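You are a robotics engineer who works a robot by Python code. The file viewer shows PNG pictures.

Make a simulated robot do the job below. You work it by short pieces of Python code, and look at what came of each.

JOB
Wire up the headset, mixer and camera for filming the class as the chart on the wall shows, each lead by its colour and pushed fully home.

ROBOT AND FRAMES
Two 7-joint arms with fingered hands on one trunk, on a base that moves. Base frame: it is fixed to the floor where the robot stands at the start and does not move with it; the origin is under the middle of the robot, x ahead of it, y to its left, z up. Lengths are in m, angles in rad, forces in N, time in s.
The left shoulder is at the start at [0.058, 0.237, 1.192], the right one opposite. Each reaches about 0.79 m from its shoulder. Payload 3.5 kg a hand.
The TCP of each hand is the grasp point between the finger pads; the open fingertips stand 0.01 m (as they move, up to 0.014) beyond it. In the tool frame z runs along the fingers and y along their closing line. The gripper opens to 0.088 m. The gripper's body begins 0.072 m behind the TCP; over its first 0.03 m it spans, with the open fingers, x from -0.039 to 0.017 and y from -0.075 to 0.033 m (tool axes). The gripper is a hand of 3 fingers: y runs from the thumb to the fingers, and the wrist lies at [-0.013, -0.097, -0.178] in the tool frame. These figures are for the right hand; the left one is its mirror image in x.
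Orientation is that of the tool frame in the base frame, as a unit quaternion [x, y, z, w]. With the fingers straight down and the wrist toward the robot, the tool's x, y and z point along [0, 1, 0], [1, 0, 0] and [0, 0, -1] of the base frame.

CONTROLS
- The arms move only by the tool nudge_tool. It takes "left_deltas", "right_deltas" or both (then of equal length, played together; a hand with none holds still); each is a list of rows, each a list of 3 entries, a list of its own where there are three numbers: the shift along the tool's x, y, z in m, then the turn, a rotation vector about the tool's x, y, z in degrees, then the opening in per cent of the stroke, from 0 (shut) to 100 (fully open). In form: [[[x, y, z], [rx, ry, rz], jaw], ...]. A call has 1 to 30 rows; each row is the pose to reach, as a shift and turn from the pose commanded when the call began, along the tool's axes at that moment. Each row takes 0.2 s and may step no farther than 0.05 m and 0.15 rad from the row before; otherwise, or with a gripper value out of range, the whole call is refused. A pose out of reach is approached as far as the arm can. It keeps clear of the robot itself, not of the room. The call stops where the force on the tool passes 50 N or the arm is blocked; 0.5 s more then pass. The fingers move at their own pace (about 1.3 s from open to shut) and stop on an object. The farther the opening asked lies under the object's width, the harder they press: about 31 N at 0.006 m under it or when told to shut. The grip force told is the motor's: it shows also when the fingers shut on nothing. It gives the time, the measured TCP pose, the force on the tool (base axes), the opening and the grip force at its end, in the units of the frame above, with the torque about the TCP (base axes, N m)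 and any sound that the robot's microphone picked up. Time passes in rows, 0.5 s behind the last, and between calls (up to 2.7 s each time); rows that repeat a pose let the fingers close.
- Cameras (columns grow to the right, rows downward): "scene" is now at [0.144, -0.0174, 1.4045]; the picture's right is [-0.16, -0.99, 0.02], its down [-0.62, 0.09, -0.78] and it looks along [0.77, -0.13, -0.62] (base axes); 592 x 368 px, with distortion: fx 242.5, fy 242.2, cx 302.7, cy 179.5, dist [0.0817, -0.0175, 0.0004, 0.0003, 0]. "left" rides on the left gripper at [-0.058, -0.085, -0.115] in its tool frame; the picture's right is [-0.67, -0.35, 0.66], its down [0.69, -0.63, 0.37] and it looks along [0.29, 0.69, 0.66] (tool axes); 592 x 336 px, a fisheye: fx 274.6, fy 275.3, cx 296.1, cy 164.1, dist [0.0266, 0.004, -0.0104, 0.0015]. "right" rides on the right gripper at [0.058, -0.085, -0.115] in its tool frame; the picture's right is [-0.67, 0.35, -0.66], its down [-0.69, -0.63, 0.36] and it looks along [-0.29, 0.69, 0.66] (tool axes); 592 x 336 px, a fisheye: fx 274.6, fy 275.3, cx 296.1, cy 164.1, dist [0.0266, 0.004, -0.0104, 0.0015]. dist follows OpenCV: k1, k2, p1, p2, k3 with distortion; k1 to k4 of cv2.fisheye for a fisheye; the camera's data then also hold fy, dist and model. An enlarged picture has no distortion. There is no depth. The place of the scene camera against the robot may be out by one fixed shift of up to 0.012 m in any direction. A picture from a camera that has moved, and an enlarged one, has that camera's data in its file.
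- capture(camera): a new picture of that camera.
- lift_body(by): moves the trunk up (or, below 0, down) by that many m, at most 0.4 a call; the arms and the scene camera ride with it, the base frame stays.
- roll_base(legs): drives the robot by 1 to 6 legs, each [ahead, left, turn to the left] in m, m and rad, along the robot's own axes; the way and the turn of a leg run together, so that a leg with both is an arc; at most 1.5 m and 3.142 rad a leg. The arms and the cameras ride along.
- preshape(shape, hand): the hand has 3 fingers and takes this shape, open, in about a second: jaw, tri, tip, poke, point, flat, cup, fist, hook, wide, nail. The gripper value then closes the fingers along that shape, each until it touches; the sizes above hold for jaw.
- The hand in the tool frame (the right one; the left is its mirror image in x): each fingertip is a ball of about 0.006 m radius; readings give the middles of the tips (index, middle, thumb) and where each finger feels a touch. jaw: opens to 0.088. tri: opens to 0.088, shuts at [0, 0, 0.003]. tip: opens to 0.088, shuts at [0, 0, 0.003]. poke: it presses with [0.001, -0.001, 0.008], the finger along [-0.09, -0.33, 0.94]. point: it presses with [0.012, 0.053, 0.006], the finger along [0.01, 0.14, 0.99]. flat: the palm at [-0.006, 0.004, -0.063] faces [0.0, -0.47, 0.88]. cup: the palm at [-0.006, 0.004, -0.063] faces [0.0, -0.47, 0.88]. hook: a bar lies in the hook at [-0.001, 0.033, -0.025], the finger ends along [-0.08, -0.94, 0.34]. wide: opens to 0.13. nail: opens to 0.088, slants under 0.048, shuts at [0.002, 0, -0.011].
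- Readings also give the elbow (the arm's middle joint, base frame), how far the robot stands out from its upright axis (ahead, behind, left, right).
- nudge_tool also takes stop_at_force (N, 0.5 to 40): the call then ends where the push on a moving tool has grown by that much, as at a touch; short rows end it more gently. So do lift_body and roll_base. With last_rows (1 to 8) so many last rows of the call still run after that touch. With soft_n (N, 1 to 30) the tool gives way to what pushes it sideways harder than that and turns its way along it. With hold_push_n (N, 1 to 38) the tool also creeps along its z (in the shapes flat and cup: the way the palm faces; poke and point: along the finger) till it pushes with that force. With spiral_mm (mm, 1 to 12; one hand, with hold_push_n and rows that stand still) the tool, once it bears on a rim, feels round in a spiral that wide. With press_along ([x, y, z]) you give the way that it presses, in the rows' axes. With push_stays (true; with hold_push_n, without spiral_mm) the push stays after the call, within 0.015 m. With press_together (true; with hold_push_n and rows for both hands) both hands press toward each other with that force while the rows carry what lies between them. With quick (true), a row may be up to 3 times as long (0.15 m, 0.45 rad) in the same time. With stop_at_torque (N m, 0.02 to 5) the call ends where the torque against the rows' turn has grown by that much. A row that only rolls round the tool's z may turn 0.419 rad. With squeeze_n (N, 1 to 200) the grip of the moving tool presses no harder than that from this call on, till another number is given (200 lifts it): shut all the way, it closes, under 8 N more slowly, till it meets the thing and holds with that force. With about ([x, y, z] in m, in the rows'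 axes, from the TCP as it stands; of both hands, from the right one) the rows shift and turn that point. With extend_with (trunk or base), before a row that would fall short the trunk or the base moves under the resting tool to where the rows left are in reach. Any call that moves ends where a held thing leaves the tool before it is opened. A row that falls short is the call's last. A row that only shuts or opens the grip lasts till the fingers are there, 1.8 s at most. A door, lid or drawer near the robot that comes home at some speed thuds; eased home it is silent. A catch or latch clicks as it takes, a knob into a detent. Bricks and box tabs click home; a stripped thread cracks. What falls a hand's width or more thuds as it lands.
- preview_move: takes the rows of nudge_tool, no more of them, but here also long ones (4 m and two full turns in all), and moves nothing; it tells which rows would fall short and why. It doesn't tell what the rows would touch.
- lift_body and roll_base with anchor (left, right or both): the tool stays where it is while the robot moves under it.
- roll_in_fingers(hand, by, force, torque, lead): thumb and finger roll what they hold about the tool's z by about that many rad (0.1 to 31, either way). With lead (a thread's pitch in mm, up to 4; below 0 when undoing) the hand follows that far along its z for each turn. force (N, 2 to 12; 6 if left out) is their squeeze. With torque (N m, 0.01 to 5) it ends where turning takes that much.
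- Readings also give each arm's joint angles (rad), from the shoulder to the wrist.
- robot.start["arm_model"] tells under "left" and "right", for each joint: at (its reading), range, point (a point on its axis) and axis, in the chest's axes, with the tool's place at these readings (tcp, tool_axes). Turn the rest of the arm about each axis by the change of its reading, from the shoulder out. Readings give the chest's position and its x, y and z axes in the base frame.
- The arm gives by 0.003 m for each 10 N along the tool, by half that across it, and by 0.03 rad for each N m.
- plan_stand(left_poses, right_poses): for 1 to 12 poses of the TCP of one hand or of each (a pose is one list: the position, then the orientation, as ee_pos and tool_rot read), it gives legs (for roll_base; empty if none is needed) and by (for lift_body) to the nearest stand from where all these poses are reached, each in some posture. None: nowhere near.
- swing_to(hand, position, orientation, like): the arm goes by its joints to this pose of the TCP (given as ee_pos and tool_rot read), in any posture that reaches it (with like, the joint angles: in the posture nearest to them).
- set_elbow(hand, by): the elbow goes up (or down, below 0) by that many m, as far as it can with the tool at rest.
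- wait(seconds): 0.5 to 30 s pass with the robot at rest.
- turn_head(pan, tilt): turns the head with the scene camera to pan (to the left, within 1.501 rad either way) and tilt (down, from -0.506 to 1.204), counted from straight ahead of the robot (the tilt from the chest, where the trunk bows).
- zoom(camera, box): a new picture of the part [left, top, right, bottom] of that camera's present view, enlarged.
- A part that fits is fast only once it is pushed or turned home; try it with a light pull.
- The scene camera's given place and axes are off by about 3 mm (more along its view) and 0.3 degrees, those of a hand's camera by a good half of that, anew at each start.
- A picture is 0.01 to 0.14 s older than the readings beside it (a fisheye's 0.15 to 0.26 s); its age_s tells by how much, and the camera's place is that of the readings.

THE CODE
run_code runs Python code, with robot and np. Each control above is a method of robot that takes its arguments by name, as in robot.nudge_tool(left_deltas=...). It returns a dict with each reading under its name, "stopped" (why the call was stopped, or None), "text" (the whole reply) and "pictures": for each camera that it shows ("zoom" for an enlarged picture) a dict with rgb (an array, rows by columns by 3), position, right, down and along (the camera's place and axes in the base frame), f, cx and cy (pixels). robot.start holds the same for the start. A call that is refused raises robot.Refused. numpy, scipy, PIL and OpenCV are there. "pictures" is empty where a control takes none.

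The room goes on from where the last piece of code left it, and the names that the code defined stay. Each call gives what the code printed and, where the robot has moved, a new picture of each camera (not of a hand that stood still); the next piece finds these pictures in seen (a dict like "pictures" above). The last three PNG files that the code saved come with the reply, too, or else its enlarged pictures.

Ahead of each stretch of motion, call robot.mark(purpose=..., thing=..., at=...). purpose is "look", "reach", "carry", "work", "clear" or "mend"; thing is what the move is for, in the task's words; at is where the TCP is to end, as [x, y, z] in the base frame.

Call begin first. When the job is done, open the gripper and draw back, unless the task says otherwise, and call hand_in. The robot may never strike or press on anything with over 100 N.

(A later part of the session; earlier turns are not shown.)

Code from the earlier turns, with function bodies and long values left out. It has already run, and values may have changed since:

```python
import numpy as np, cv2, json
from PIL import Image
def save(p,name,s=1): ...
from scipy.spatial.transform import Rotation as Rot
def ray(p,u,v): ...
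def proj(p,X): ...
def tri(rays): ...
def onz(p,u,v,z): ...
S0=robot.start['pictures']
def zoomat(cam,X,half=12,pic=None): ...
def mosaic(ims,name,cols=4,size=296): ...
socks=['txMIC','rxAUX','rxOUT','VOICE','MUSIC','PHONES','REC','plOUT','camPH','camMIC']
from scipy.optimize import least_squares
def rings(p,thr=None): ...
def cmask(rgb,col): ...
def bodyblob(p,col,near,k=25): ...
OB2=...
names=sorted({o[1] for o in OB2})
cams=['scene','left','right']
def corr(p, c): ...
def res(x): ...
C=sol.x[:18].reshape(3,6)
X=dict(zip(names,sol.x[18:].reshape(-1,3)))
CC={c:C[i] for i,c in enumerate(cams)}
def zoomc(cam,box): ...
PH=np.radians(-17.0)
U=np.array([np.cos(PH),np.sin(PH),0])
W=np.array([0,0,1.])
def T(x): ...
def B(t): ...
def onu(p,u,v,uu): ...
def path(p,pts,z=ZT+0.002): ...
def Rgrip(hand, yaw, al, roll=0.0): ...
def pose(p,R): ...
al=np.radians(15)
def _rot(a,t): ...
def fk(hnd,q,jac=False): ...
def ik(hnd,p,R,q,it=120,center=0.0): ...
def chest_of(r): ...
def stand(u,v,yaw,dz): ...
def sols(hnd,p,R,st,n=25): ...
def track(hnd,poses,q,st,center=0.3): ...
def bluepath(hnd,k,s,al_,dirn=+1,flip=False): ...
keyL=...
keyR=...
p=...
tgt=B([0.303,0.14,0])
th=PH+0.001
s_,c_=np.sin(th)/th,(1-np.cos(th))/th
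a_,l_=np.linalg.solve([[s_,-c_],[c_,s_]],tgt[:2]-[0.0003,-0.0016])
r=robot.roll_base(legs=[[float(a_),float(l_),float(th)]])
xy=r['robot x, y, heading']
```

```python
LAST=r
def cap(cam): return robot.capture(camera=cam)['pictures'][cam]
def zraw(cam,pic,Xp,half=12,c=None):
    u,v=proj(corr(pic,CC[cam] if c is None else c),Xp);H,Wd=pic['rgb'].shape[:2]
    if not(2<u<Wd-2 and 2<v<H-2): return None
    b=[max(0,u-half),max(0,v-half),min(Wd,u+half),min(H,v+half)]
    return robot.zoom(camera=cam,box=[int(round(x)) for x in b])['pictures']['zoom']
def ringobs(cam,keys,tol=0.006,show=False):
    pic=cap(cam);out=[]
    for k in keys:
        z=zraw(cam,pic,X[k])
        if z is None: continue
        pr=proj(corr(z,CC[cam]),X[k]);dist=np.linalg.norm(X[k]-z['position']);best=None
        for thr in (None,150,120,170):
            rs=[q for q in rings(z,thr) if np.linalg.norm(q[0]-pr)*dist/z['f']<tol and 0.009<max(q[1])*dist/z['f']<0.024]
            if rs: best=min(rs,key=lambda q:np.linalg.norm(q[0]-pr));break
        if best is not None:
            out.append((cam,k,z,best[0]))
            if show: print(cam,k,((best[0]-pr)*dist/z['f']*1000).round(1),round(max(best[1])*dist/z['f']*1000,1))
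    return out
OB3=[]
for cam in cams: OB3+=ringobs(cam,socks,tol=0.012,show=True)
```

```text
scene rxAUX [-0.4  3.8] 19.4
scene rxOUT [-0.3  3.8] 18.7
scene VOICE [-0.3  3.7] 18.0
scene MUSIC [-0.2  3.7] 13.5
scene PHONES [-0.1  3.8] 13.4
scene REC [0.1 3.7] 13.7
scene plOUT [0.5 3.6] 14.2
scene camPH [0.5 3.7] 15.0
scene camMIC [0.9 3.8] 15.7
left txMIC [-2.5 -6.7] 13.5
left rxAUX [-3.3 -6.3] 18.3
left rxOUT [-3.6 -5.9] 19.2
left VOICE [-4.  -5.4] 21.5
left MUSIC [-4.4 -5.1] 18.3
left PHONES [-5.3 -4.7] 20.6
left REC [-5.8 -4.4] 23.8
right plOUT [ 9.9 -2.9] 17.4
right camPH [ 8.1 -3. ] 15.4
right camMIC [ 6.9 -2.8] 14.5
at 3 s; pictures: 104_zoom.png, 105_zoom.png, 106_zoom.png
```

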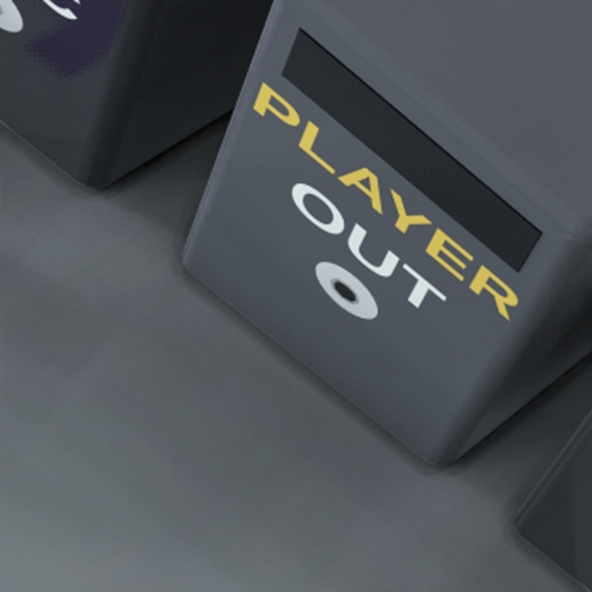

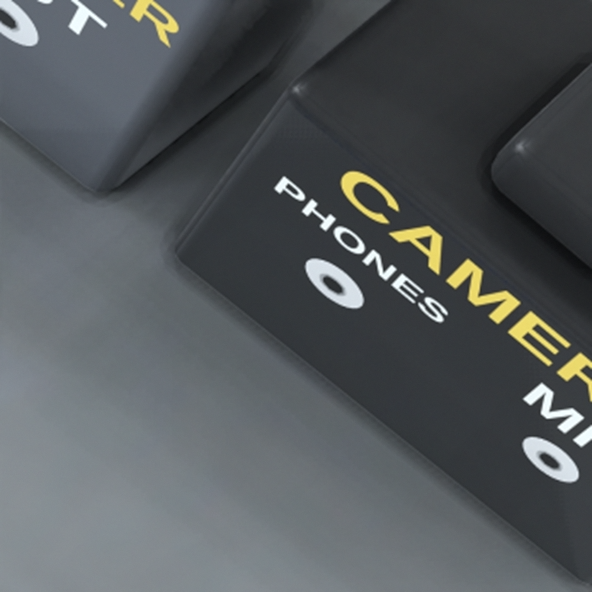

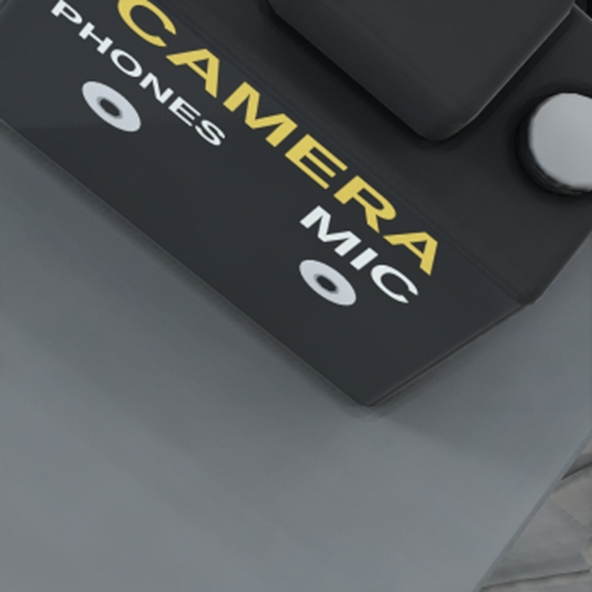

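```python
OB3+=[('right',k,z,uv) for (_,k,z,uv) in ringobs('right',['REC','PHONES','MUSIC','VOICE'],tol=0.02,show=True)]
def moved(p,g):
    Rz=Rot.from_euler('z',g[2]).as_matrix();c=np.array([0.85,-0.1,0])
    q=dict(p);q['position']=Rz@(np.array(p['position'])-c)+c+[g[0],g[1],0]
    for a in('right','down','along'): q[a]=Rz@p[a]
    return q
def bundle(OLD,NEW,x0=None,verbose=True):
    global C,CC,X,GOFF,names
    names=sorted({o[1] for o in OLD+NEW})
    X0=np.array([X[n] if n in X else tri([ray(p,*uv) for c,k,p,uv in NEW if k==n])[0] for n in names])
    pre=[]
    for old,L in((1,OLD),(0,NEW)):
        for cam,k,p,uv in L:
            A=np.array([p['right'],p['down'],p['along']]).T;uu,_,vv=np.linalg.svd(A);A=uu@vv
            dc=np.array([(uv[0]-p['cx'])/p['f'],(uv[1]-p['cy'])/p['f'],1.]);dc/=np.linalg.norm(dc)
            pre.append((old,cams.index(cam),names.index(k),np.array(p['position']),A,dc,0.0003 if (k in socks and p['f']>1300) else 0.0008))
    old=np.array([a[0] for a in pre]).astype(bool);ci=np.array([a[1] for a in pre]);ki=np.array([a[2] for a in pre]);PO=np.array([a[3] for a in pre]);AA=np.array([a[4] for a in pre]);DC=np.array([a[5] for a in pre]);SG=np.array([a[6] for a in pre])
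    c0=np.array([0.85,-0.1,0]);RzN=Rot.from_euler('z',PH).as_matrix()
    def res(x):
        Cc=x[:18].reshape(3,6);g=x[18:21];sh=x[21:24];Xx=x[24:].reshape(-1,3)
        o=PO+np.einsum('nij,nj->ni',AA,Cc[ci,:3]);d=np.einsum('nij,nj->ni',AA,Rot.from_rotvec(Cc[ci,3:]).apply(DC))
        o[(ci==0)&old]+=sh;o[(ci==0)&~old]+=RzN@sh
        Rz=Rot.from_euler('z',g[2]).as_matrix()
        o[old]=(o[old]-c0)@Rz.T+c0+[g[0],g[1],0];d[old]=d[old]@Rz.T
        e=np.cross(Xx[ki]-o,d)/SG[:,None]
        return np.r_[e.ravel(),Cc[0,:3]/0.003,Cc[0,3:]/0.004,(Cc[1:,:3]/0.0017).ravel(),(Cc[1:,3:]/0.0025).ravel(),g/[0.01,0.01,0.01],sh/0.007]
    s=least_squares(res,np.r_[np.zeros(24),X0.ravel()],loss='soft_l1',x_scale=0.001)
    C=s.x[:18].reshape(3,6).copy();GOFF=s.x[18:21];sh=s.x[21:24]
    X.update(dict(zip(names,s.x[24:].reshape(-1,3))))
    An=AA[(ci==0)&~old][-1];C[0,:3]+=An.T@(RzN@sh)
    CC={c:C[i] for i,c in enumerate(cams)}
    rr=np.linalg.norm(res(s.x)[:3*len(pre)].reshape(-1,3),axis=1)*SG*1000
    if verbose:
        print(C,GOFF,sh)
        for j,n in enumerate(names): print(n,T(X[n]),rr[ki==j].round(1))
bundle(OB2,OB3)
```

```text
right REC [12.5 -2.7] 20.5
right PHONES [14.7 -2.4] 22.7
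[[ 0.0092 -0.0019  0.0096  0.0011 -0.0064  0.0001]
 [-0.0007  0.0003 -0.0005 -0.0027  0.0002 -0.0011]
 [ 0.0001  0.0003  0.0003  0.0005  0.0042  0.0038]] [ 0.0022 -0.0036 -0.0022] [ 0.0045 -0.0041 -0.0233]
B1 [ 0.6163 -0.0543  0.8028] [0.2 0.2]
B1j [ 0.6425 -0.0506  0.8008] [0.6 0.7 0.3]
B1t [ 0.5912 -0.058   0.8008] [0.5 1.  1. ]
B2 [ 0.6266 -0.124   0.8029] [0.2 0.2]
B2j [ 0.6514 -0.1208  0.8028] [0.3 0.3]
B2t [ 0.5996 -0.1278  0.804 ] [0. 0.]
Kj [0.7398 0.4293 0.8013] [0.1 0.4 0.3]
Kt [0.7916 0.437  0.8019] [1.1 0.7 0.3]
MUSIC [0.9328 0.169  0.8354] [0.2 0.1 0.  0.  0.1]
PHONES [0.9331 0.1225 0.8352] [0.1 0.2 0.4 0.1 0.4 1. ]
R1 [0.7943 0.1728 0.8036] [0.3 0.6 0.5]
R1j [0.7725 0.1836 0.8025] [0.4 0.4 0.4]
R1t [0.8344 0.1543 0.8025] [0.2 0.4 0.2]
R2 [0.7693 0.1174 0.804 ] [0.3 0.5 0.5]
R2j [0.7519 0.1328 0.8015] [0.3 0.1 0.2]
R2t [0.8046 0.0902 0.8024] [0.5 0.6 0.2]
REC [0.933  0.0759 0.8353] [0.  0.1 0.2 0.  0.5 0.8]
VOICE [0.9328 0.2156 0.8354] [0.1 0.  0.  0.1 0. ]
Y1 [0.7655 0.3218 0.8022] [0.3 0.4 0.8]
Y1j [0.7415 0.3256 0.8009] [0.6 0.5 0.1]
Y1t [0.7915 0.3179 0.8024] [0.8 0.4 0.3]
Y2 [0.7506 0.2514 0.8024] [0.4 0.5 0.8]
Y2j [0.7271 0.2572 0.8011] [0.4 0.2 0.2]
Y2t [0.7773 0.2457 0.8007] [0.8 0.3 0.7]
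camMIC [ 0.933  -0.1295  0.8353] [0.2 0.1 0.8 0.2 0.3]
camPH [ 0.933  -0.0748  0.8354] [0.2 0.1 0.4 0.1 0. ]
plOUT [0.9333 0.0011 0.835 ] [0.1 0.1 0.3 0.2 0.2]
rxAUX [0.9331 0.3319 0.8353] [0.2 0.1 0.1 0.2 0.2]
rxOUT [0.9329 0.2833 0.8354] [0.1 0.  0.1 0.1 0.1]
txMIC [0.9336 0.4088 0.8351] [0.1 0.1 0.1]
at 3 s; pictures: 109_zoom.png, 110_zoom.png, 111_zoom.png
```

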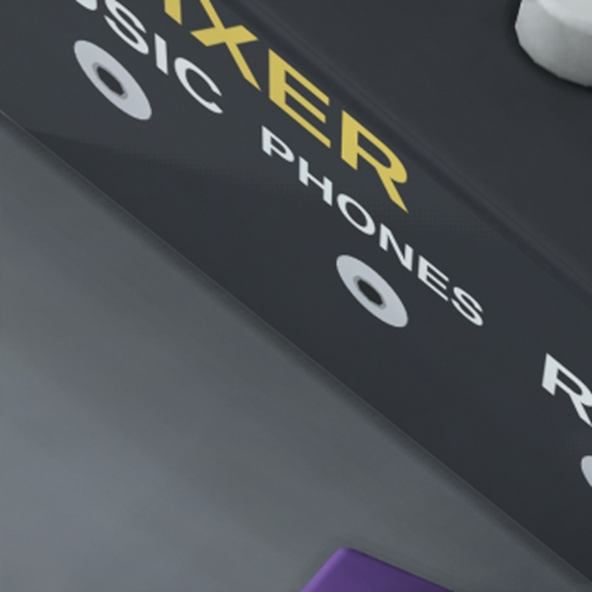

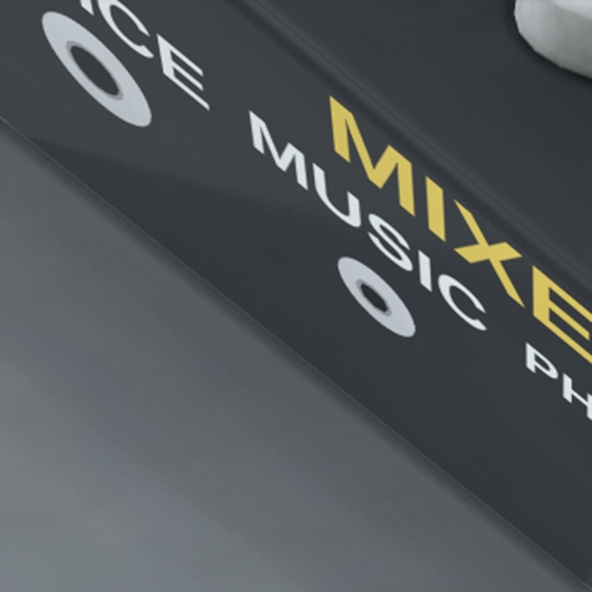

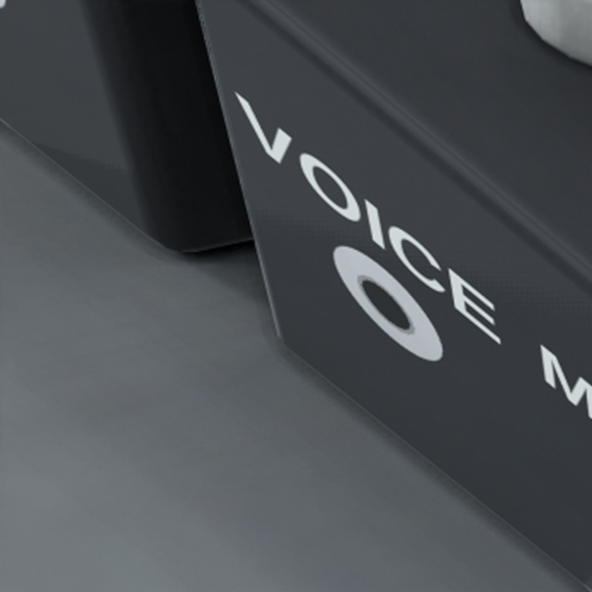

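```python
for cam in cams:
    rr=robot.capture(camera=cam);p=rr['pictures'][cam];print(rr['text'][:200].replace('\n',' | '));print(cam,p['position'],p['along'],p['age_s'],'| seen',seen[cam]['position'],seen[cam]['along'],'| zoom',[o[2]['position'] for o in OB3 if o[0]==cam][0])
for k in socks:
    oo=[o for o in OB3 if o[1]==k]
    for pair in (('left','right'),('scene','left'),('scene','right')):
        o2=[o for o in oo if o[0] in pair]
        if len(o2)==2:
            Xx,e=tri([ray(o[2],*o[3]) for o in o2]);print(k,pair,T(Xx),e)
for hnd in('left','right'):
  for rr,pp in((robot.start,S0),(LAST,seen)):
    R=Rot.from_quat(rr[hnd+'_tool_rot']).as_matrix();print(hnd,R.T@(pp[hnd]['position']-np.array(rr[hnd+'_ee_pos'])),R.T@pp[hnd]['along'])
```

```text
taken
scene [0.4541 0.0086 1.3706] [ 0.4533 -0.1419 -0.88  ] 0.038 | seen [0.4541 0.0086 1.3706] [ 0.4533 -0.1419 -0.88  ] | zoom [0.4541 0.0086 1.3706]
taken
left [0.7969 0.0432 1.2073] [ 0.7459  0.0647 -0.6629] 0.2 | seen [0.7969 0.0432 1.2073] [ 0.7459  0.0647 -0.6629] | zoom [0.7969 0.0432 1.2073]
taken
right [ 0.6585 -0.2952  1.2892] [ 0.5735 -0.4804 -0.6635] 0.229 | seen [ 0.6585 -0.2952  1.2892] [ 0.5735 -0.4804 -0.6635] | zoom [ 0.6585 -0.2952  1.2892]
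rxAUX ('scene', 'left') [0.9298 0.3337 0.84  ] [np.float64(4.0), np.float64(4.0)]
rxOUT ('scene', 'left') [0.9282 0.2851 0.8423] [np.float64(3.6), np.float64(3.6)]
VOICE ('scene', 'left') [0.9274 0.2183 0.8433] [np.float64(2.9), np.float64(2.9)]
MUSIC ('scene', 'left') [0.9275 0.1722 0.8431] [np.float64(2.3), np.float64(2.3)]
PHONES ('left', 'right') [0.931  0.1227 0.8374] [np.float64(0.8), np.float64(0.8)]
PHONES ('scene', 'left') [0.928  0.1261 0.8423] [np.float64(1.9), np.float64(1.9)]
PHONES ('scene', 'right') [0.9339 0.1262 0.832 ] [np.float64(1.5), np.float64(1.5)]
REC ('left', 'right') [0.9309 0.0764 0.8373] [np.float64(0.8), np.float64(0.8)]
REC ('scene', 'left') [0.9284 0.0797 0.8415] [np.float64(1.4), np.float64(1.4)]
REC ('scene', 'right') [0.9332 0.0789 0.8332] [np.float64(1.4), np.float64(1.4)]
plOUT ('scene', 'right') [0.9318 0.0031 0.8352] [np.float64(1.2), np.float64(1.2)]
camPH ('scene', 'right') [ 0.9305 -0.0731  0.8373] [np.float64(1.0), np.float64(1.0)]
camMIC ('scene', 'right') [ 0.9294 -0.1276  0.839 ] [np.float64(0.8), np.float64(0.8)]
left [-0.0581 -0.0862 -0.1134] [0.2843 0.6957 0.6597]
left [-0.0579 -0.0854 -0.1141] [0.2841 0.6935 0.6621]
right [ 0.0592 -0.0877 -0.116 ] [-0.2875  0.6935  0.6606]
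right [ 0.0583 -0.0857 -0.1153] [-0.2873  0.6935  0.6606]
at 3 s; pictures: none, as the robot has not moved
```

```python
from scipy.spatial.transform import Slerp
from scipy.interpolate import PchipInterpolator
def meas(hnd,r=None):
    r=r or LAST
    return np.array(r[hnd+'_ee_pos']),Rot.from_quat(r[hnd+'_tool_rot']).as_matrix()
def torows(hnd,poses,base=None):
    p0,R0=base or meas(hnd)
    return [[(R0.T@(p-p0)).tolist(),np.degrees(Rot.from_matrix(R0.T@R).as_rotvec()).tolist(),float(j)] for p,R,j in poses]
def path(way,step=0.035,rstep=0.12,nmin=3,n=None):
    # way: list of (p,R,jaw); smooth curve through them, eased at both ends
    ps=np.array([w[0] for w in way]);Rs=Rot.from_matrix([w[1] for w in way]);js=np.array([w[2] for w in way],float)
    seg=np.maximum(np.linalg.norm(np.diff(ps,axis=0),axis=1)/step,(Rs[:-1].inv()*Rs[1:]).magnitude()/rstep)+1e-3
    s=np.r_[0,np.cumsum(seg)];f=PchipInterpolator(s,ps) if len(way)>2 else (lambda t:ps[0]+(ps[1]-ps[0])*t/s[-1]);sl=Slerp(s,Rs)
    n=n or max(nmin,int(np.ceil(s[-1]))+2)
    w=np.ones(n)
    if n>=5: w[0]=0.4;w[1]=0.8;w[-1]=0.3;w[-2]=0.7
    t=np.minimum(np.cumsum(w)/w.sum()*s[-1],s[-1])
    return [(np.array(f(x)),sl(x).as_matrix(),float(np.interp(x,s,js))) for x in t]
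def brief(r,hs=('left','right')):
    print('stopped:',r['stopped'],'t',r.get('time_s'))
    for h_ in hs:
        p,R=meas(h_,r)
        print(h_,'T',T(p),'F(T)',T(np.array(r[h_+'_force'])).round(1),'tq',T(np.array(r[h_+'_torque'])).round(2),'gap',r[h_+'_finger_gap'],'grip',r[h_+'_grasp_force'],'q',r[h_+'_joint angles'],'elb',T(np.array(r[h_+'_elbow'])).round(2))
        print('   tips',r[h_+'_fingertips'],'axes(T) y',T(R[:,1]).round(3),'z',T(R[:,2]).round(3))
    known=set(robot.start.keys())
    print({k:v for k,v in r.items() if k not in known})
def go(hnd,poses,base=None,show=True,**kw):
    global LAST
    r=robot.nudge_tool(**{hnd+'_deltas':torows(hnd,poses,base)},**kw);LAST=r
    if show: brief(r,(hnd,))
    return r
def prev(hnd,poses):
    print(robot.preview_move(**{hnd+'_deltas':torows(hnd,poses)})['text'])
def yawof(k):
    d=X[k+'t']-X[k+'j'];return np.arctan2(d[1],d[0])
def dirv(y): return np.array([np.cos(y),np.sin(y),0])
yK=yawof('K');gK=X['Kj']+dirv(yK)*0.019;gK[2]=0.805
RK=Rgrip('left',yK,al)
p0,R0=meas('left')
hov=gK+W*0.045
pl=path([(p0,R0,100),(hov+W*0.05,RK,35),(hov,RK,30)])
print(len(pl),T(gK));prev('left',pl)
```

```text
16 [0.7586 0.4321 0.805 ]
left hand would fall short: row 2, 3, 4, 5, 6, 7, 8, 9, 10, 11, 12, 13, 14 (row 2: the arm would meet the robot's body; short by 0.014 m and 0.087 rad; another posture of the arm reaches the last pose; with extend_with the robot looks for a place from which the rows are in reach)
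left fingertips at the last pose, as now bent (base frame): [[0.837, 0.145, 0.847], [0.851, 0.141, 0.85], [0.856, 0.242, 0.85]]
at 3 s; pictures: scene
```

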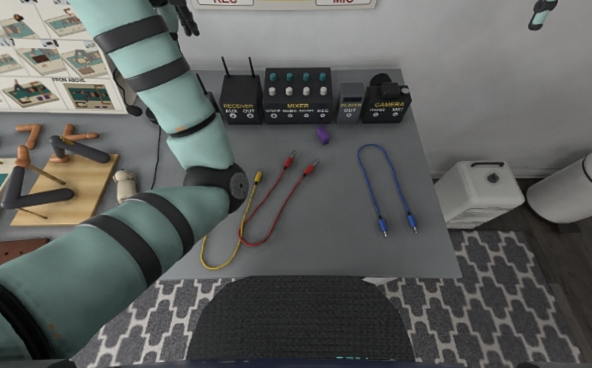

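```python
def swingcheck(hnd,p,R,seed,center=0.0,n=9):
    cp,cR=chest_of(LAST);q0=np.array(LAST[hnd+'_joint angles'])
    q1,e=ik(hnd,cR.T@(p-cp),cR.T@R,seed,center=center);print('q1',q1.round(2),e)
    for t in np.linspace(0,1,n):
        pp,RR,pts=fk(hnd,q0+(q1-q0)*t);Rw=cR@RR
        print(round(t,2),'tcp',T(cp+cR@pp).round(3),'z',T(Rw[:,2]).round(2),'y',T(Rw[:,1]).round(2),'elb',T(cp+cR@pts[3]).round(2),'wr',T(cp+cR@pts[5]).round(2))
    return q1
hov=gK+W*0.07
q1=swingcheck('left',hov,RK,[0.29,0.83,-0.24,1.66,1.74,-1.36,-0.92])
```

```text
q1 [ 0.31  0.96 -0.2   1.84  1.84 -1.42 -0.71] 6.335251959405163e-07
0.0 tcp [0.832 0.333 1.089] z [-0. -0. -1.] y [ 1.   -0.01 -0.  ] elb [0.6  0.27 1.03] wr [0.73 0.35 1.27]
0.12 tcp [0.851 0.35  1.08 ] z [ 0.1   0.07 -0.99] y [ 0.98 -0.2   0.08] elb [0.6  0.31 1.01] wr [0.74 0.37 1.25]
0.25 tcp [0.862 0.363 1.065] z [ 0.18  0.13 -0.97] y [ 0.91 -0.4   0.11] elb [0.59 0.36 0.99] wr [0.75 0.39 1.23]
0.38 tcp [0.865 0.372 1.043] z [ 0.25  0.17 -0.95] y [ 0.8  -0.59  0.1 ] elb [0.58 0.41 0.97] wr [0.75 0.41 1.21]
0.5 tcp [0.859 0.38  1.014] z [ 0.3   0.19 -0.94] y [ 0.66 -0.75  0.06] elb [0.56 0.46 0.97] wr [0.75 0.43 1.18]
0.62 tcp [0.844 0.389 0.98 ] z [ 0.32  0.17 -0.93] y [ 0.51 -0.86  0.02] elb [0.53 0.51 0.97] wr [0.75 0.45 1.15]
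0.75 tcp [0.822 0.399 0.944] z [ 0.32  0.13 -0.94] y [ 0.36 -0.93 -0.01] elb [0.5  0.55 0.98] wr [0.74 0.47 1.12]
0.88 tcp [0.792 0.413 0.908] z [ 0.3   0.09 -0.95] y [ 0.23 -0.97 -0.02] elb [0.47 0.59 0.99] wr [0.73 0.49 1.08]
1.0 tcp [0.759 0.432 0.875] z [ 0.26  0.04 -0.97] y [ 0.15 -0.99 -0.  ] elb [0.44 0.62 1.01] wr [0.71 0.52 1.05]
at 3 s; pictures: none, as the robot has not moved
```

```python
robot.mark(purpose='reach',thing='the black lead plug',at=(gK+W*0.03).tolist())
ps=pose(hov,RK)
r=robot.swing_to(hand='left',position=ps[:3],orientation=ps[3:],like=q1.tolist());LAST=r;brief(r,('left',))
p0,R0=meas('left')
r=go('left',path([(p0,R0,60),(gK+W*0.03,RK,28)],n=5))
```

```text
stopped: None t 6.2
left T [0.759  0.4315 0.8749] F(T) [-0.  -0.6 -0.1] tq [-0.01  0.03 -0.03] gap 0.0877 grip 0.0 q [0.312, 0.97, -0.222, 1.82, 1.834, -1.393, -0.737] elb [0.44 0.62 1.02]
   tips [[-0.0044, 0.0485, 0.0024], [0.0088, 0.0502, 0.0024], [-0.0004, -0.0497, 0.0009]] axes(T) y [ 0.148 -0.989 -0.005] z [ 0.254  0.043 -0.966]
{}
stopped: None t 7.6
left T [0.7593 0.4329 0.833 ] F(T) [-0.2 -0.2 -0.3] tq [-0.04 -0.02 -0.03] gap 0.0271 grip 16.6 q [0.279, 0.901, -0.239, 1.735, 1.785, -1.346, -0.852] elb [0.43 0.61 1.  ]
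   tips [[-0.0057, 0.0178, 0.0029], [0.0098, 0.0205, 0.0031], [-0.0006, -0.0188, 0.0019]] axes(T) y [ 0.15  -0.989  0.007] z [ 0.255  0.032 -0.966]
{"left joints allow a turn about the tool's z of": [3.665, -2.094]}
at 8 s; pictures: scene, left
```

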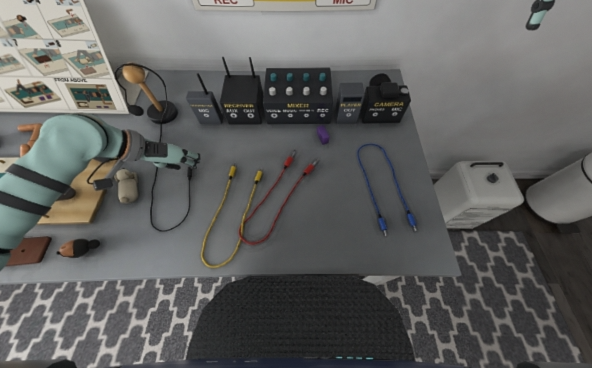

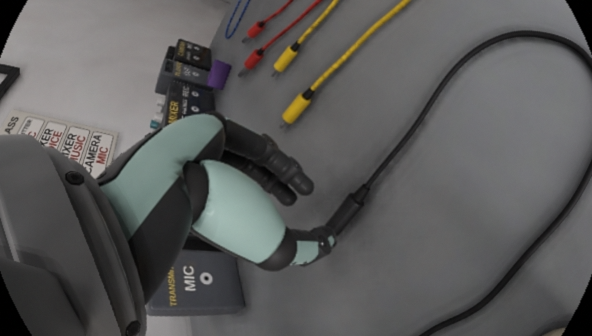

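```python
def draw(p,pts,name,s=1.5,col=(255,0,0)):
    im=cv2.resize(p['rgb'],None,fx=s,fy=s,interpolation=cv2.INTER_CUBIC).copy()
    for q in pts:
        u,v=(proj(p,q)+0.5)*s-0.5
        if abs(u)<1e4 and abs(v)<1e4: cv2.drawMarker(im,(int(round(u)),int(round(v))),col,cv2.MARKER_CROSS,9,1)
    Image.fromarray(im).save(name)
def zc(cam,Xp,half):
    return corr(zraw(cam,cap(cam),Xp,half),CC[cam])
def tipsw(hnd,r=None):
    r=r or LAST;p,R=meas(hnd,r);return [p+R@np.array(t) for t in r[hnd+'_fingertips']]
zl=zc('left',gK,50);zs=zc('scene',gK,16)
draw(zl,[X['Kj'],X['Kt']]+tipsw('left'),'a.png');draw(zs,[X['Kj'],X['Kt']]+tipsw('left'),'b.png')
OB4=ringobs('left',['txMIC','rxAUX'],tol=0.012,show=True)+ringobs('scene',socks,tol=0.012,show=True)
draw(zl,[X['Kj'],X['Kt']]+tipsw('left'),'a.png');draw(zs,[X['Kj'],X['Kt']]+tipsw('left'),'b.png')
```

```text
left txMIC [-2.6 -4.4] 15.9
scene txMIC [-0.3  0.3] 15.9
scene rxAUX [-0.1 -0. ] 19.6
scene rxOUT [-0.  -0.1] 18.9
scene VOICE [-0.1 -0.1] 18.3
scene MUSIC [-0.  -0.2] 13.7
scene PHONES [-0.  -0.1] 13.6
scene REC [ 0.2 -0.2] 13.8
scene plOUT [ 0.2 -0.1] 14.3
scene camPH [ 0.1 -0.2] 15.2
scene camMIC [-0.2 -0.3] 15.8
at 8 s; pictures: a.png, b.png
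```

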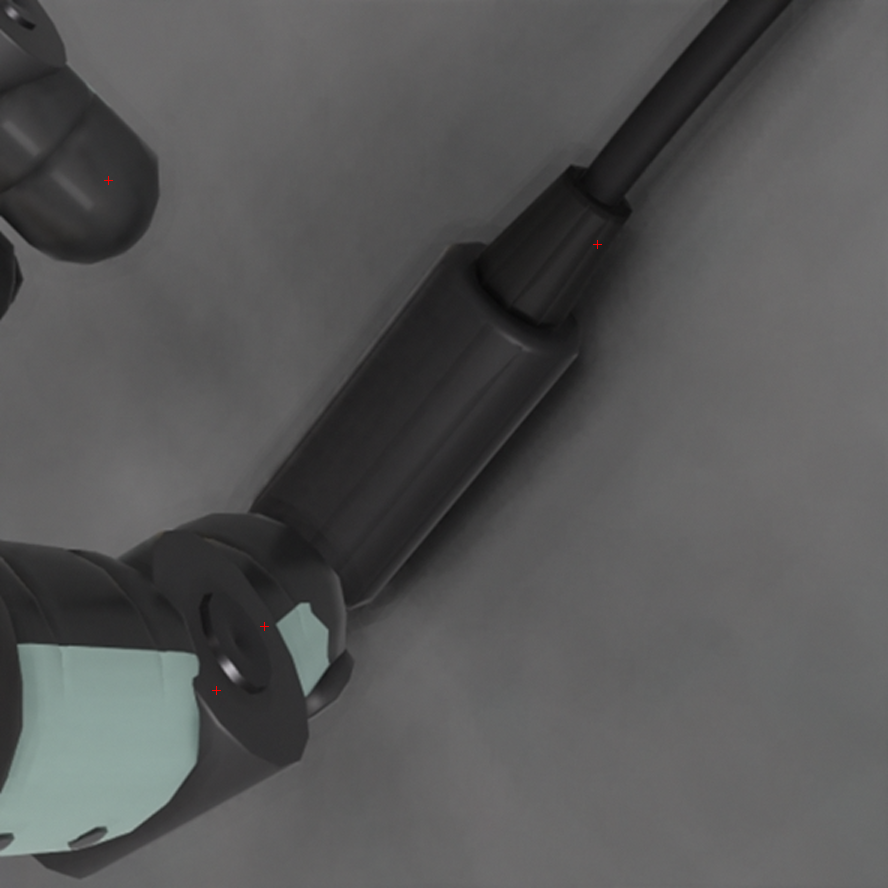

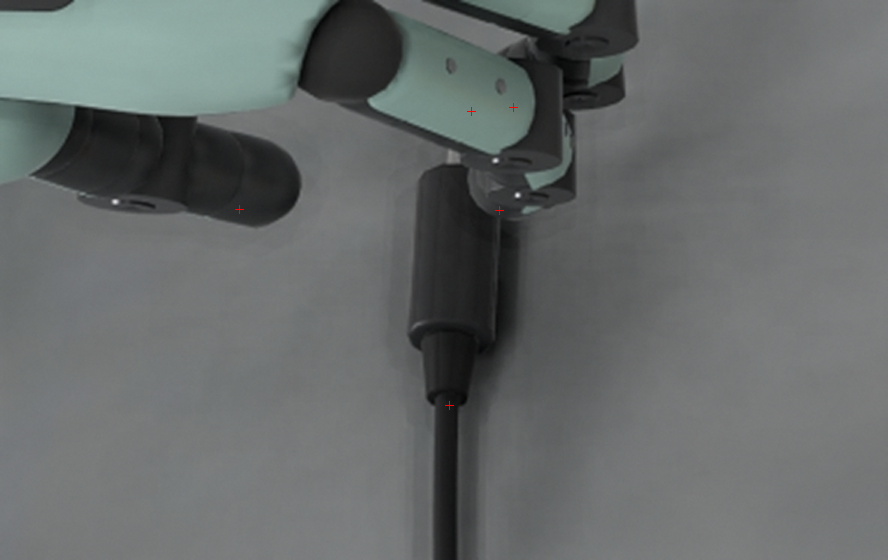

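```python
def uncorr(q,c):
    A2=np.array([q['right'],q['down'],q['along']]).T;A=A2@Rot.from_rotvec(c[3:6]).as_matrix().T
    p=dict(q);p['position']=q['position']-A@c[:3];p['right'],p['down'],p['along']=A.T;return p
zl_raw=uncorr(zl,CC['left']);zs_raw=uncorr(zs,CC['scene'])
tw=tipsw('left')
KNOWN={'th1':(tw[2]+meas('left')[1][:,1]*0.001,0.0012)}
X['th1']=KNOWN['th1'][0]
OB4+=[('left','Kj',zl_raw,np.array([599,192])/1.5),('scene','Kj',zs_raw,np.array([447,397])/1.5),('scene','th1',zs_raw,np.array([257,182])/1.5)]
from scipy.sparse import lil_matrix
def bundle(OLD,NEW,verbose=True):
    global C,CC,X,GOFF,SHOT
    names=sorted({o[1] for o in OLD+NEW})
    X0=np.array([X[n] if n in X else tri([ray(p,*uv) for c,k,p,uv in NEW if k==n])[0] for n in names])
    pre=[];shots=[]
    for old,L in((1,OLD),(0,NEW)):
        for cam,k,p,uv in L:
            A=np.array([p['right'],p['down'],p['along']]).T;uu,_,vv=np.linalg.svd(A);A=uu@vv
            dc=np.array([(uv[0]-p['cx'])/p['f'],(uv[1]-p['cy'])/p['f'],1.]);dc/=np.linalg.norm(dc)
            key=(cam,tuple(np.round(p['position'],4)))
            if key not in shots: shots.append(key)
            pre.append((old,cams.index(cam),names.index(k),np.array(p['position']),A,dc,0.0003 if (k in socks and p['f']>1000) else 0.0008,shots.index(key)))
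    old=np.array([a[0] for a in pre]).astype(bool);ci,ki,PO,AA,DC,SG,si=[np.array([a[i] for a in pre]) for i in range(1,8)]
    c0=np.array([0.85,-0.1,0]);RzN=Rot.from_euler('z',PH).as_matrix();ns=len(shots)
    kn=[(names.index(k),v[0],v[1]) for k,v in KNOWN.items() if k in names]
    def res(x):
        Cc=x[:18].reshape(3,6);g=x[18:21];sh=x[21:24];Sx=x[24:24+6*ns].reshape(-1,6);Xx=x[24+6*ns:].reshape(-1,3)
        c=Cc[ci]+Sx[si]
        o=PO+np.einsum('nij,nj->ni',AA,c[:,:3]);d=np.einsum('nij,nj->ni',AA,Rot.from_rotvec(c[:,3:]).apply(DC))
        o[(ci==0)&old]+=sh;o[(ci==0)&~old]+=RzN@sh
        Rz=Rot.from_euler('z',g[2]).as_matrix()
        o[old]=(o[old]-c0)@Rz.T+c0+[g[0],g[1],0];d[old]=d[old]@Rz.T
        e=np.cross(Xx[ki]-o,d)/SG[:,None]
        e=e/np.sqrt(np.sqrt(1+(e**2).sum(1)/4))[:,None]
        return np.r_[e.ravel(),Cc[0,:3]/0.0025,Cc[0,3:]/0.004,(Cc[1:,:3]/0.0015).ravel(),(Cc[1:,3:]/0.0025).ravel(),g/[0.005,0.005,0.005],sh/0.006,(Sx/([0.0008]*3+[0.002]*3)).ravel(),np.array([(Xx[i]-v)/s for i,v,s in kn]).ravel()]
    s=least_squares(res,np.r_[np.zeros(24+6*ns),X0.ravel()],x_scale=0.001)
    C=s.x[:18].reshape(3,6).copy();GOFF=s.x[18:21];sh=s.x[21:24];Sx=s.x[24:24+6*ns].reshape(-1,6)
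    X.update(dict(zip(names,s.x[24+6*ns:].reshape(-1,3))))
    An=AA[(ci==0)&~old][-1];C[0,:3]+=An.T@(RzN@sh)
    CC={c:C[i] for i,c in enumerate(cams)};SHOT=dict(zip(shots,Sx))
    rr=np.linalg.norm(res(s.x)[:3*len(pre)].reshape(-1,3),axis=1)*SG*1000
    if verbose:
        print(C,GOFF,sh,'cost',s.cost);print((Sx*1000).round(1))
        for j,n in enumerate(names): print(n,T(X[n]),rr[ki==j].round(1))
bundle(OB2,OB3+OB4)
```

```text
[[ 0.0062  0.0028  0.009   0.003  -0.0032  0.0002]
 [-0.0003  0.0019 -0.0013 -0.0014  0.0023 -0.0018]
 [-0.0001 -0.0001  0.0003 -0.0004  0.0003  0.0012]] [ 0.0013 -0.0018 -0.0022] [ 0.0005 -0.0041 -0.0107] cost 23.48817099349364
[[ 0.1  0.5 -0.8 -1.7 -0.7 -1.5]
 [-0.4 -0.2 -0.   0.8 -0.4  0. ]
 [ 0.4 -0.3  0.5  0.   2.3  2. ]
 [ 0.1 -0.4  0.4  1.2 -0.1  0.9]
 [-0.1  0.6 -0.8 -1.9  0.8 -0.8]
 [-0.5  0.3 -0.4 -0.3 -2.1 -1.2]
 [ 0.4  0.1  0.4  0.2  1.1 -0.4]
 [ 0.  -0.3  0.3  1.2 -0.   0.7]]
B1 [ 0.6144 -0.0527  0.8037] [0.2 0.2]
B1j [ 0.6394 -0.0492  0.8031] [0.6 0.2 0.6]
B1t [ 0.5884 -0.0565  0.8028] [0.3 0.3 0.3]
B2 [ 0.6246 -0.1222  0.8039] [0.1 0.1]
B2j [ 0.6493 -0.119   0.804 ] [0.2 0.2]
B2t [ 0.5977 -0.1261  0.8049] [0.1 0.1]
Kj [0.737  0.4291 0.8024] [0.2 0.6 0.5 0.6 0.8]
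Kt [0.7886 0.4369 0.8029] [0.8 0.8 0.4]
MUSIC [0.9286 0.1694 0.8372] [0.1 0.  0.  0.  0.  0. ]
PHONES [0.9286 0.1231 0.8372] [0.1 0.1 0.4 0.1 0.1 0.1 0. ]
R1 [0.7908 0.1733 0.8053] [0.2 0.3 0.3]
R1j [0.7693 0.1841 0.8041] [0.4 0.2 0.2]
R1t [0.8306 0.1548 0.8044] [0.3 0.2 0.1]
R2 [0.7659 0.1181 0.8059] [0.2 0.2 0.2]
R2j [0.7487 0.1335 0.8032] [0.4 0.4 0.2]
R2t [0.8009 0.091  0.8045] [0.4 0.3 0.2]
REC [0.9284 0.0767 0.8374] [0.  0.1 0.3 0.  0.1 0.  0.2]
VOICE [0.9287 0.2159 0.8371] [0.1 0.  0.  0.1 0.  0.1]
Y1 [0.7625 0.3219 0.8034] [0.4 0.3 0.5]
Y1j [0.7386 0.3258 0.802 ] [0.6 0.3 0.4]
Y1t [0.7884 0.318  0.8036] [0.7 0.4 0.3]
Y2 [0.7476 0.2517 0.8037] [0.4 0.3 0.5]
Y2j [0.7242 0.2575 0.8023] [0.4 0.3 0.5]
Y2t [0.7742 0.246  0.8021] [0.8 0.3 0.5]
camMIC [ 0.9275 -0.1274  0.8384] [0.  0.1 0.7 0.1 0.1 0. ]
camPH [ 0.9276 -0.0732  0.8385] [0.1 0.  0.3 0.  0.  0.1]
plOUT [0.928  0.0022 0.8379] [0.2 0.  0.2 0.1 0.  0.1]
rxAUX [0.9289 0.3316 0.8368] [0.1 0.1 0.1 0.1 0.1 0.1]
rxOUT [0.9288 0.2832 0.837 ] [0.1 0.  0.1 0.  0.1 0. ]
th1 [0.7575 0.4499 0.8312] [0.6]
txMIC [0.929  0.4081 0.8369] [0.2 0.1 0.1 0.1 0.2]
at 8 s; pictures: none, as the robot has not moved
```

```python
zs=corr(zs_raw,CC['scene'])
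pts={n:onz(zs,u/1.5,v/1.5,0.8035) for n,(u,v) in dict(l=(411,300),r=(496,300),rear=(452,335),front=(457,177),j=(447,397)).items()}
for n in pts: print(n,T(pts[n]))
yK=yawof('K');print(np.degrees(yK))
gK=X['Kj']+dirv(yK)*0.019
RK=Rgrip('left',yK,al)
def descend(hnd,g,R,jaw,zc_,fast=0.004,force=2.0):
    p0,R0=meas(hnd);poses=[]
    top=np.array([g[0],g[1],zc_+0.003]);n=max(3,int(np.ceil(np.linalg.norm(top-p0)/0.005)))
    sl=Slerp([0,1],Rot.from_matrix([R0,R]))
    for i in range(1,n+1):
        t=i/n;tt=min(1,2*t);p=p0+(top-p0)*tt;p[2]=p0[2]+(top[2]-p0[2])*t;poses.append((p,sl(tt).as_matrix(),jaw))
    for i in range(1,9): poses.append((top-W*0.001*i,R,jaw))
    return go(hnd,poses,stop_at_force=force)
robot.mark(purpose='reach',thing='the black lead plug',at=[gK[0],gK[1],0.807])
r=descend('left',gK,RK,28,0.8073)
print(r['text'][-400:])
```

```text
l [0.7527 0.4377 0.8035]
r [0.7526 0.4249 0.8035]
rear [0.7466 0.4302 0.8035]
front [0.7745 0.4354 0.8035]
j [0.736  0.4287 0.8035]
-8.468638414213105
stopped: stopped in row 7 (left hand): the force on the tool changed by as much as was asked; the commanded pose now lies on the row's line, as far along as the tool got t 9.5
left T [0.7534 0.4313 0.812 ] F(T) [-0.5 -0.9  0.4] tq [-0.02  0.01  0.02] gap 0.0238 grip 0.1 q [0.258, 0.866, -0.255, 1.712, 1.74, -1.316, -0.892] elb [0.43 0.6  0.99]
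   tips [[-0.0057, 0.0178, 0.0029], [0.0095, 0.0187, 0.0028], [-0.0006, -0.0188, 0.0019]] axes(T) y [ 0.149 -0.989 -0.001] z [ 0.253  0.039 -0.967]
{'left_touch': [[-0.0075, 0.0191, 0.0107], None, None], "left joints allow a turn about the tool's z of": [3.665, -1.92], 'stopped in row 7 (left hand)': "the force on the tool changed by as much as was asked; the commanded pose now lies on the row's line, as far along as the tool got"}
y, heading: [0.3337, 0.0449, -0.306]
stands out: [0.56, 0.256, 0.536, 0.558]
chest position: [0.3368, 0.0461, 1.1932]
chest axes: [[0.9489, -0.2988, -0.1013], [0.3004, 0.9538, 0.0], [0.0966, -0.0304, 0.9949]]
head pan, tilt: [0.002, 0.969]
stopped in row 7 (left hand): the force on the tool changed by as much as was asked; the commanded pose now lies on the row's line, as far along as the tool got
at 10 s; pictures: scene, left
```

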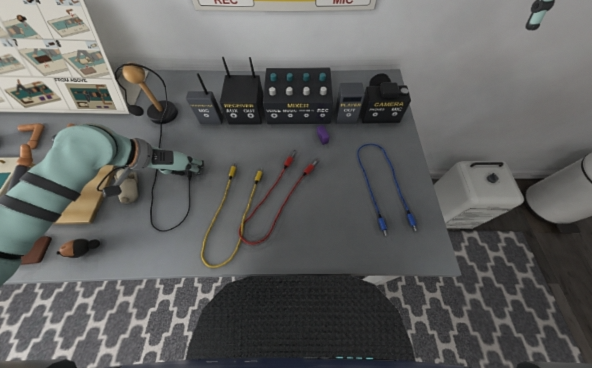

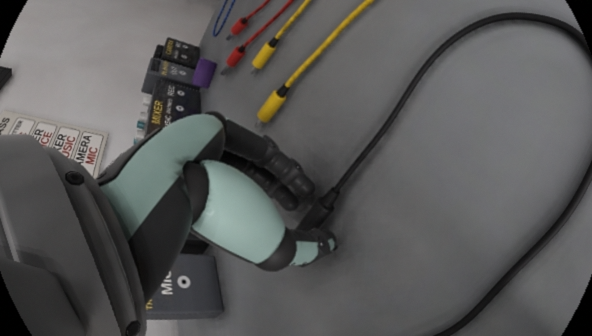

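```python
ZT=0.7995
p,R=meas('left')
zl=zc('left',p,55);zs=zc('scene',p,16)
draw(zl,[p]+tipsw('left'),'a.png');draw(zs,[p]+tipsw('left'),'b.png')
```

```text
at 10 s; pictures: a.png, b.png
```

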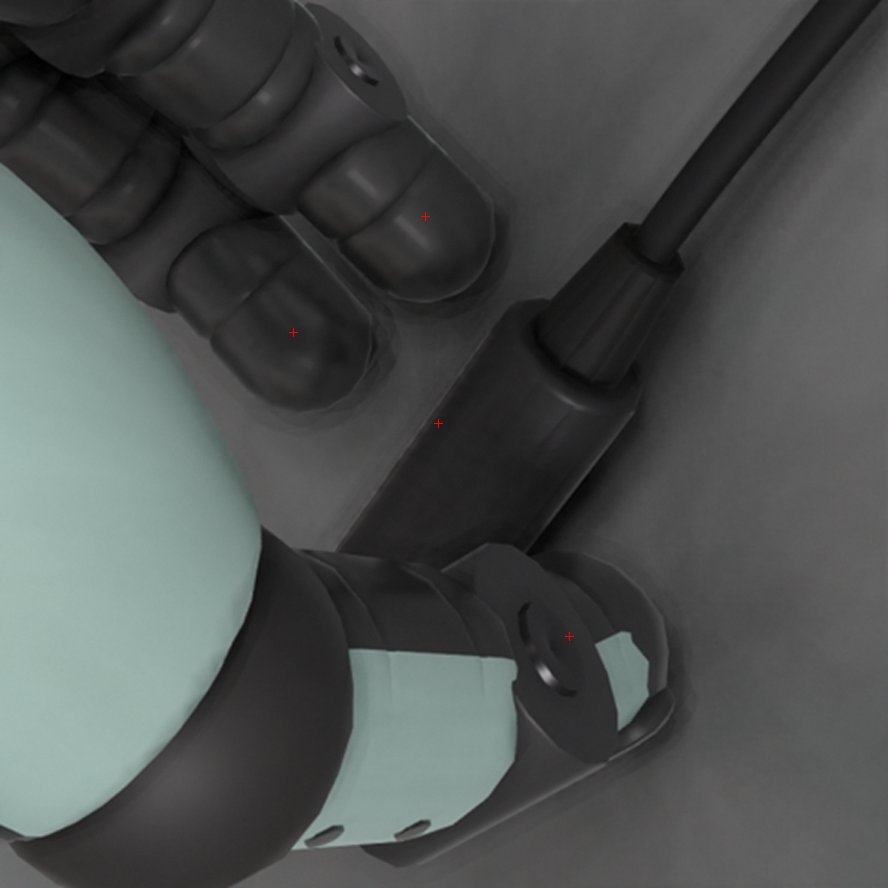

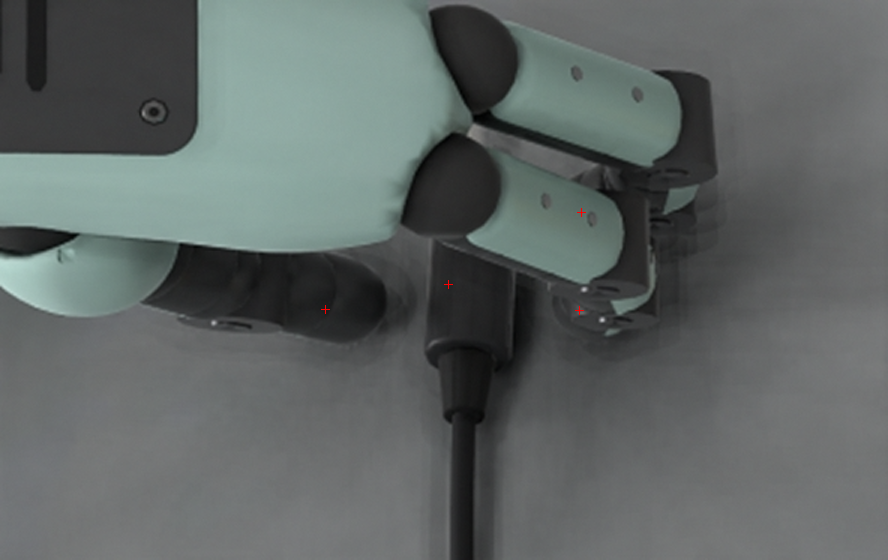

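```python
robot.mark(purpose='reach',thing='the black lead plug',at=(p+0.001*dirv(yK)).tolist())
r=go('left',[(p+0.001*dirv(yK),R,20),(p+0.001*dirv(yK),R,0),(p+0.001*dirv(yK),R,0)],squeeze_n=25)
p,R=meas('left')
zl=zc('left',p,55);zs=zc('scene',p,16)
draw(zl,[p]+tipsw('left'),'a.png');draw(zs,[p]+tipsw('left'),'b.png')
```

```text
stopped: None t 10.8
left T [0.7547 0.4322 0.8118] F(T) [-0.3 -0.7 -0.7] tq [0.01 0.01 0.01] gap 0.0141 grip 7.3 q [0.26, 0.869, -0.255, 1.71, 1.742, -1.318, -0.892] elb [0.43 0.6  0.99]
   tips [[-0.0051, 0.0107, 0.0023], [0.0089, 0.0104, 0.0017], [0.0003, -0.0077, 0.0007]] axes(T) y [ 0.149 -0.989 -0.003] z [ 0.253  0.041 -0.967]
{'left_mean force': [-0.51, 0.43, 0.85], 'left_touch': [[-0.0053, 0.0067, 0.0035], [0.0083, 0.0074, 0.0052], [-0.0001, -0.0033, 0.0042]], 'right_mean force': [0.22, 0.23, 0.05], "left joints allow a turn about the tool's z of": [3.665, -1.92]}
at 11 s; pictures: scene, left, a.png, b.png
```

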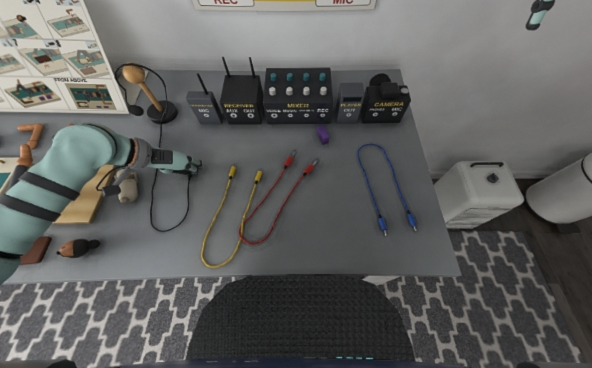

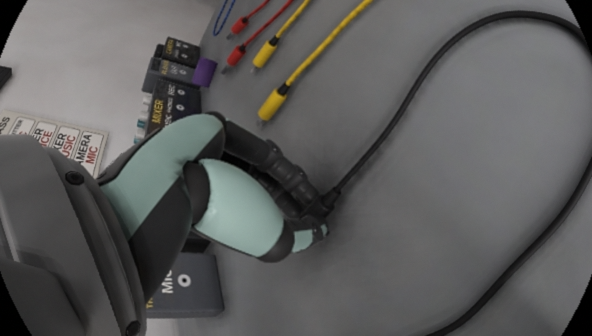

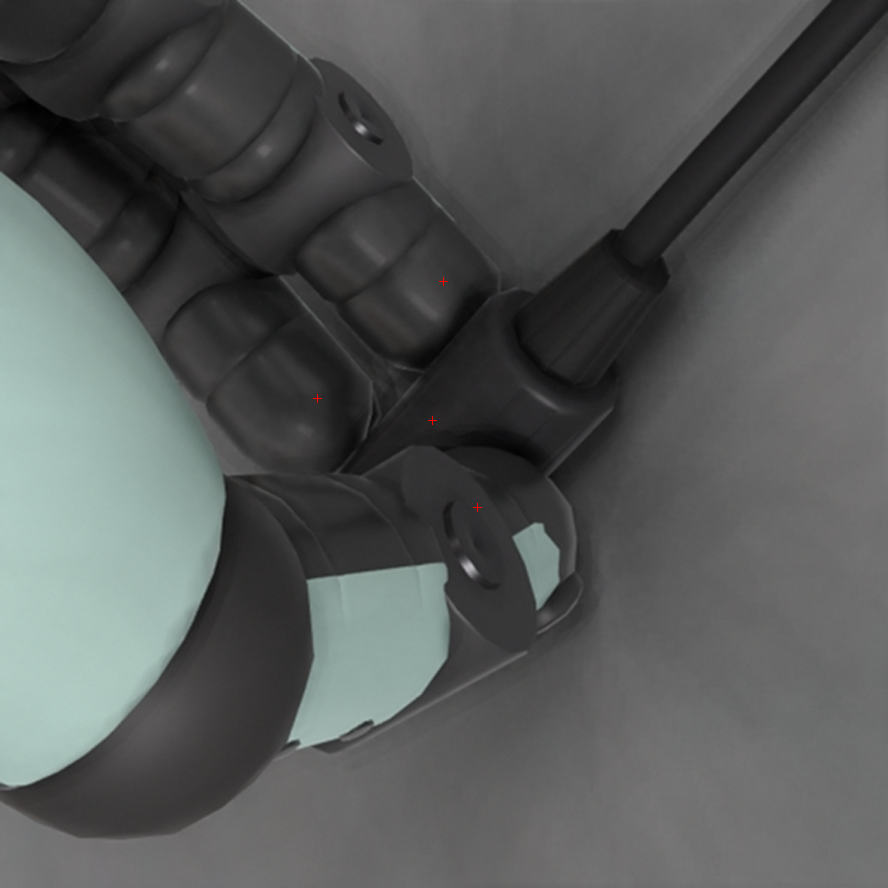

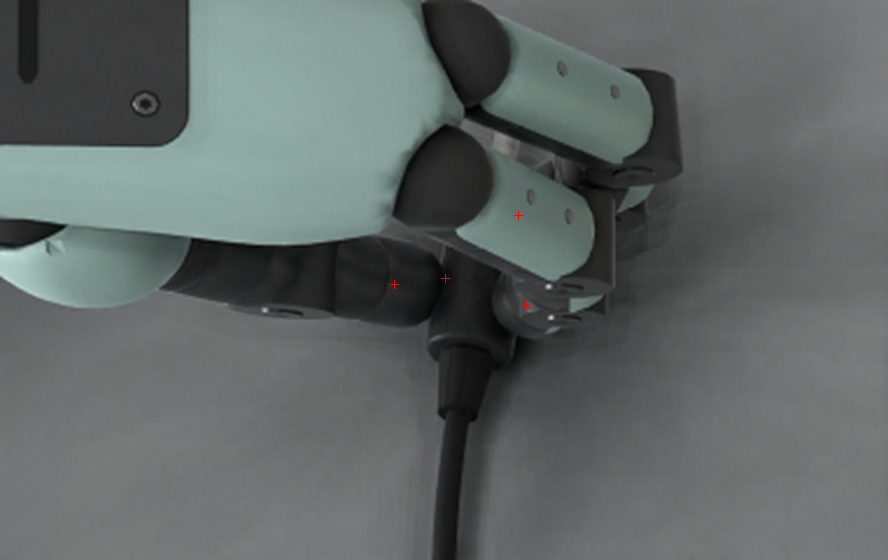

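```python
for nm,pl_,ps_ in (('j',(641,247),(456,412)),('rear',(558,352),(469,349))):
    print(nm,*[ (T(a),b) for a,b in [tri([ray(zl,*(np.array(pl_)/1.5)),ray(zs,*(np.array(ps_)/1.5))])]])
p,R=meas('left')
ax_w=dirv(yK-np.radians(6))
c_w=p+R@np.array([0,0.0018,0.0]);c_w[2]=0.806
tip_w=c_w+ax_w*(0.7875-T(c_w)[0])
HOLD={'left':dict(tip=R.T@(tip_w-p),ax=R.T@ax_w)}
print(HOLD)
def align(R,axt,want=None):
    want=U if want is None else want
    a=R@axt;v=np.cross(a,want);n=np.linalg.norm(v)
    return Rot.from_rotvec(v/max(n,1e-9)*np.arctan2(n,a@want)).as_matrix()@R
def prepose(hnd,sock,gap,R):
    Rr=align(R,HOLD[hnd]['ax']);return X[sock]-gap*U-Rr@HOLD[hnd]['tip'],Rr
Rroll=Rot.from_rotvec(U*np.radians(22)).as_matrix()@align(R,HOLD['left']['ax'])
pp,Rp=prepose('left','txMIC',0.014,Rroll);pp[2]+=0.002
print(T(pp),T(Rp[:,2]))
pl=path([(p,R,0),(p+W*0.02+U*0.004,R,0),(pp-U*0.04+W*0.004,Rp,0),(pp,Rp,0)],step=0.02)
prev('left',pl)
robot.mark(purpose='carry',thing='the black lead plug to the transmitter MIC socket',at=pp.tolist())
r=go('left',pl)
p,R=meas('left')
zl=zc('left',p+U*0.015,70);zs=zc('scene',p+U*0.02,20)
tp=p+R@HOLD['left']['tip']
draw(zl,[tp,X['txMIC']],'a.png');draw(zs,[tp,X['txMIC']],'b.png')
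```

```text
j (array([0.7359, 0.4293, 0.8048]), [np.float64(0.2), np.float64(0.2)])
rear (array([0.7473, 0.4302, 0.8039]), [np.float64(0.3), np.float64(0.3)])
{'left': {'tip': array([0.0298, 0.0052, 0.0139]), 'ax': array([0.9613, 0.1054, 0.2546])}}
[0.8823 0.4076 0.8449] [ 0.2546  0.3898 -0.885 ]
every row is in reach
left fingertips at the last pose, as now bent (base frame): [[0.958, 0.123, 0.838], [0.971, 0.119, 0.842], [0.965, 0.138, 0.848]]
stopped: stopped in row 3 (left hand): the held thing left the tool; the commanded pose is now the measured one t 11.8
left T [0.7583 0.4306 0.8269] F(T) [ 0.1  0.2 -1.6] tq [-0.    0.01  0.01] gap 0.0012 grip 0.0 q [0.279, 0.894, -0.258, 1.737, 1.751, -1.325, -0.852] elb [0.44 0.61 1.  ]
   tips [[-0.0048, 0.0071, 0.0033], [0.0087, 0.0073, 0.0035], [-0.0007, -0.006, 0.0018]] axes(T) y [ 0.149 -0.989 -0.006] z [ 0.26   0.045 -0.964]
{"left joints allow a turn about the tool's z of": [3.665, -2.094], 'stopped in row 3 (left hand)': 'the held thing left the tool; the commanded pose is now the measured one'}
at 12 s; pictures: scene, left, a.png, b.png
```

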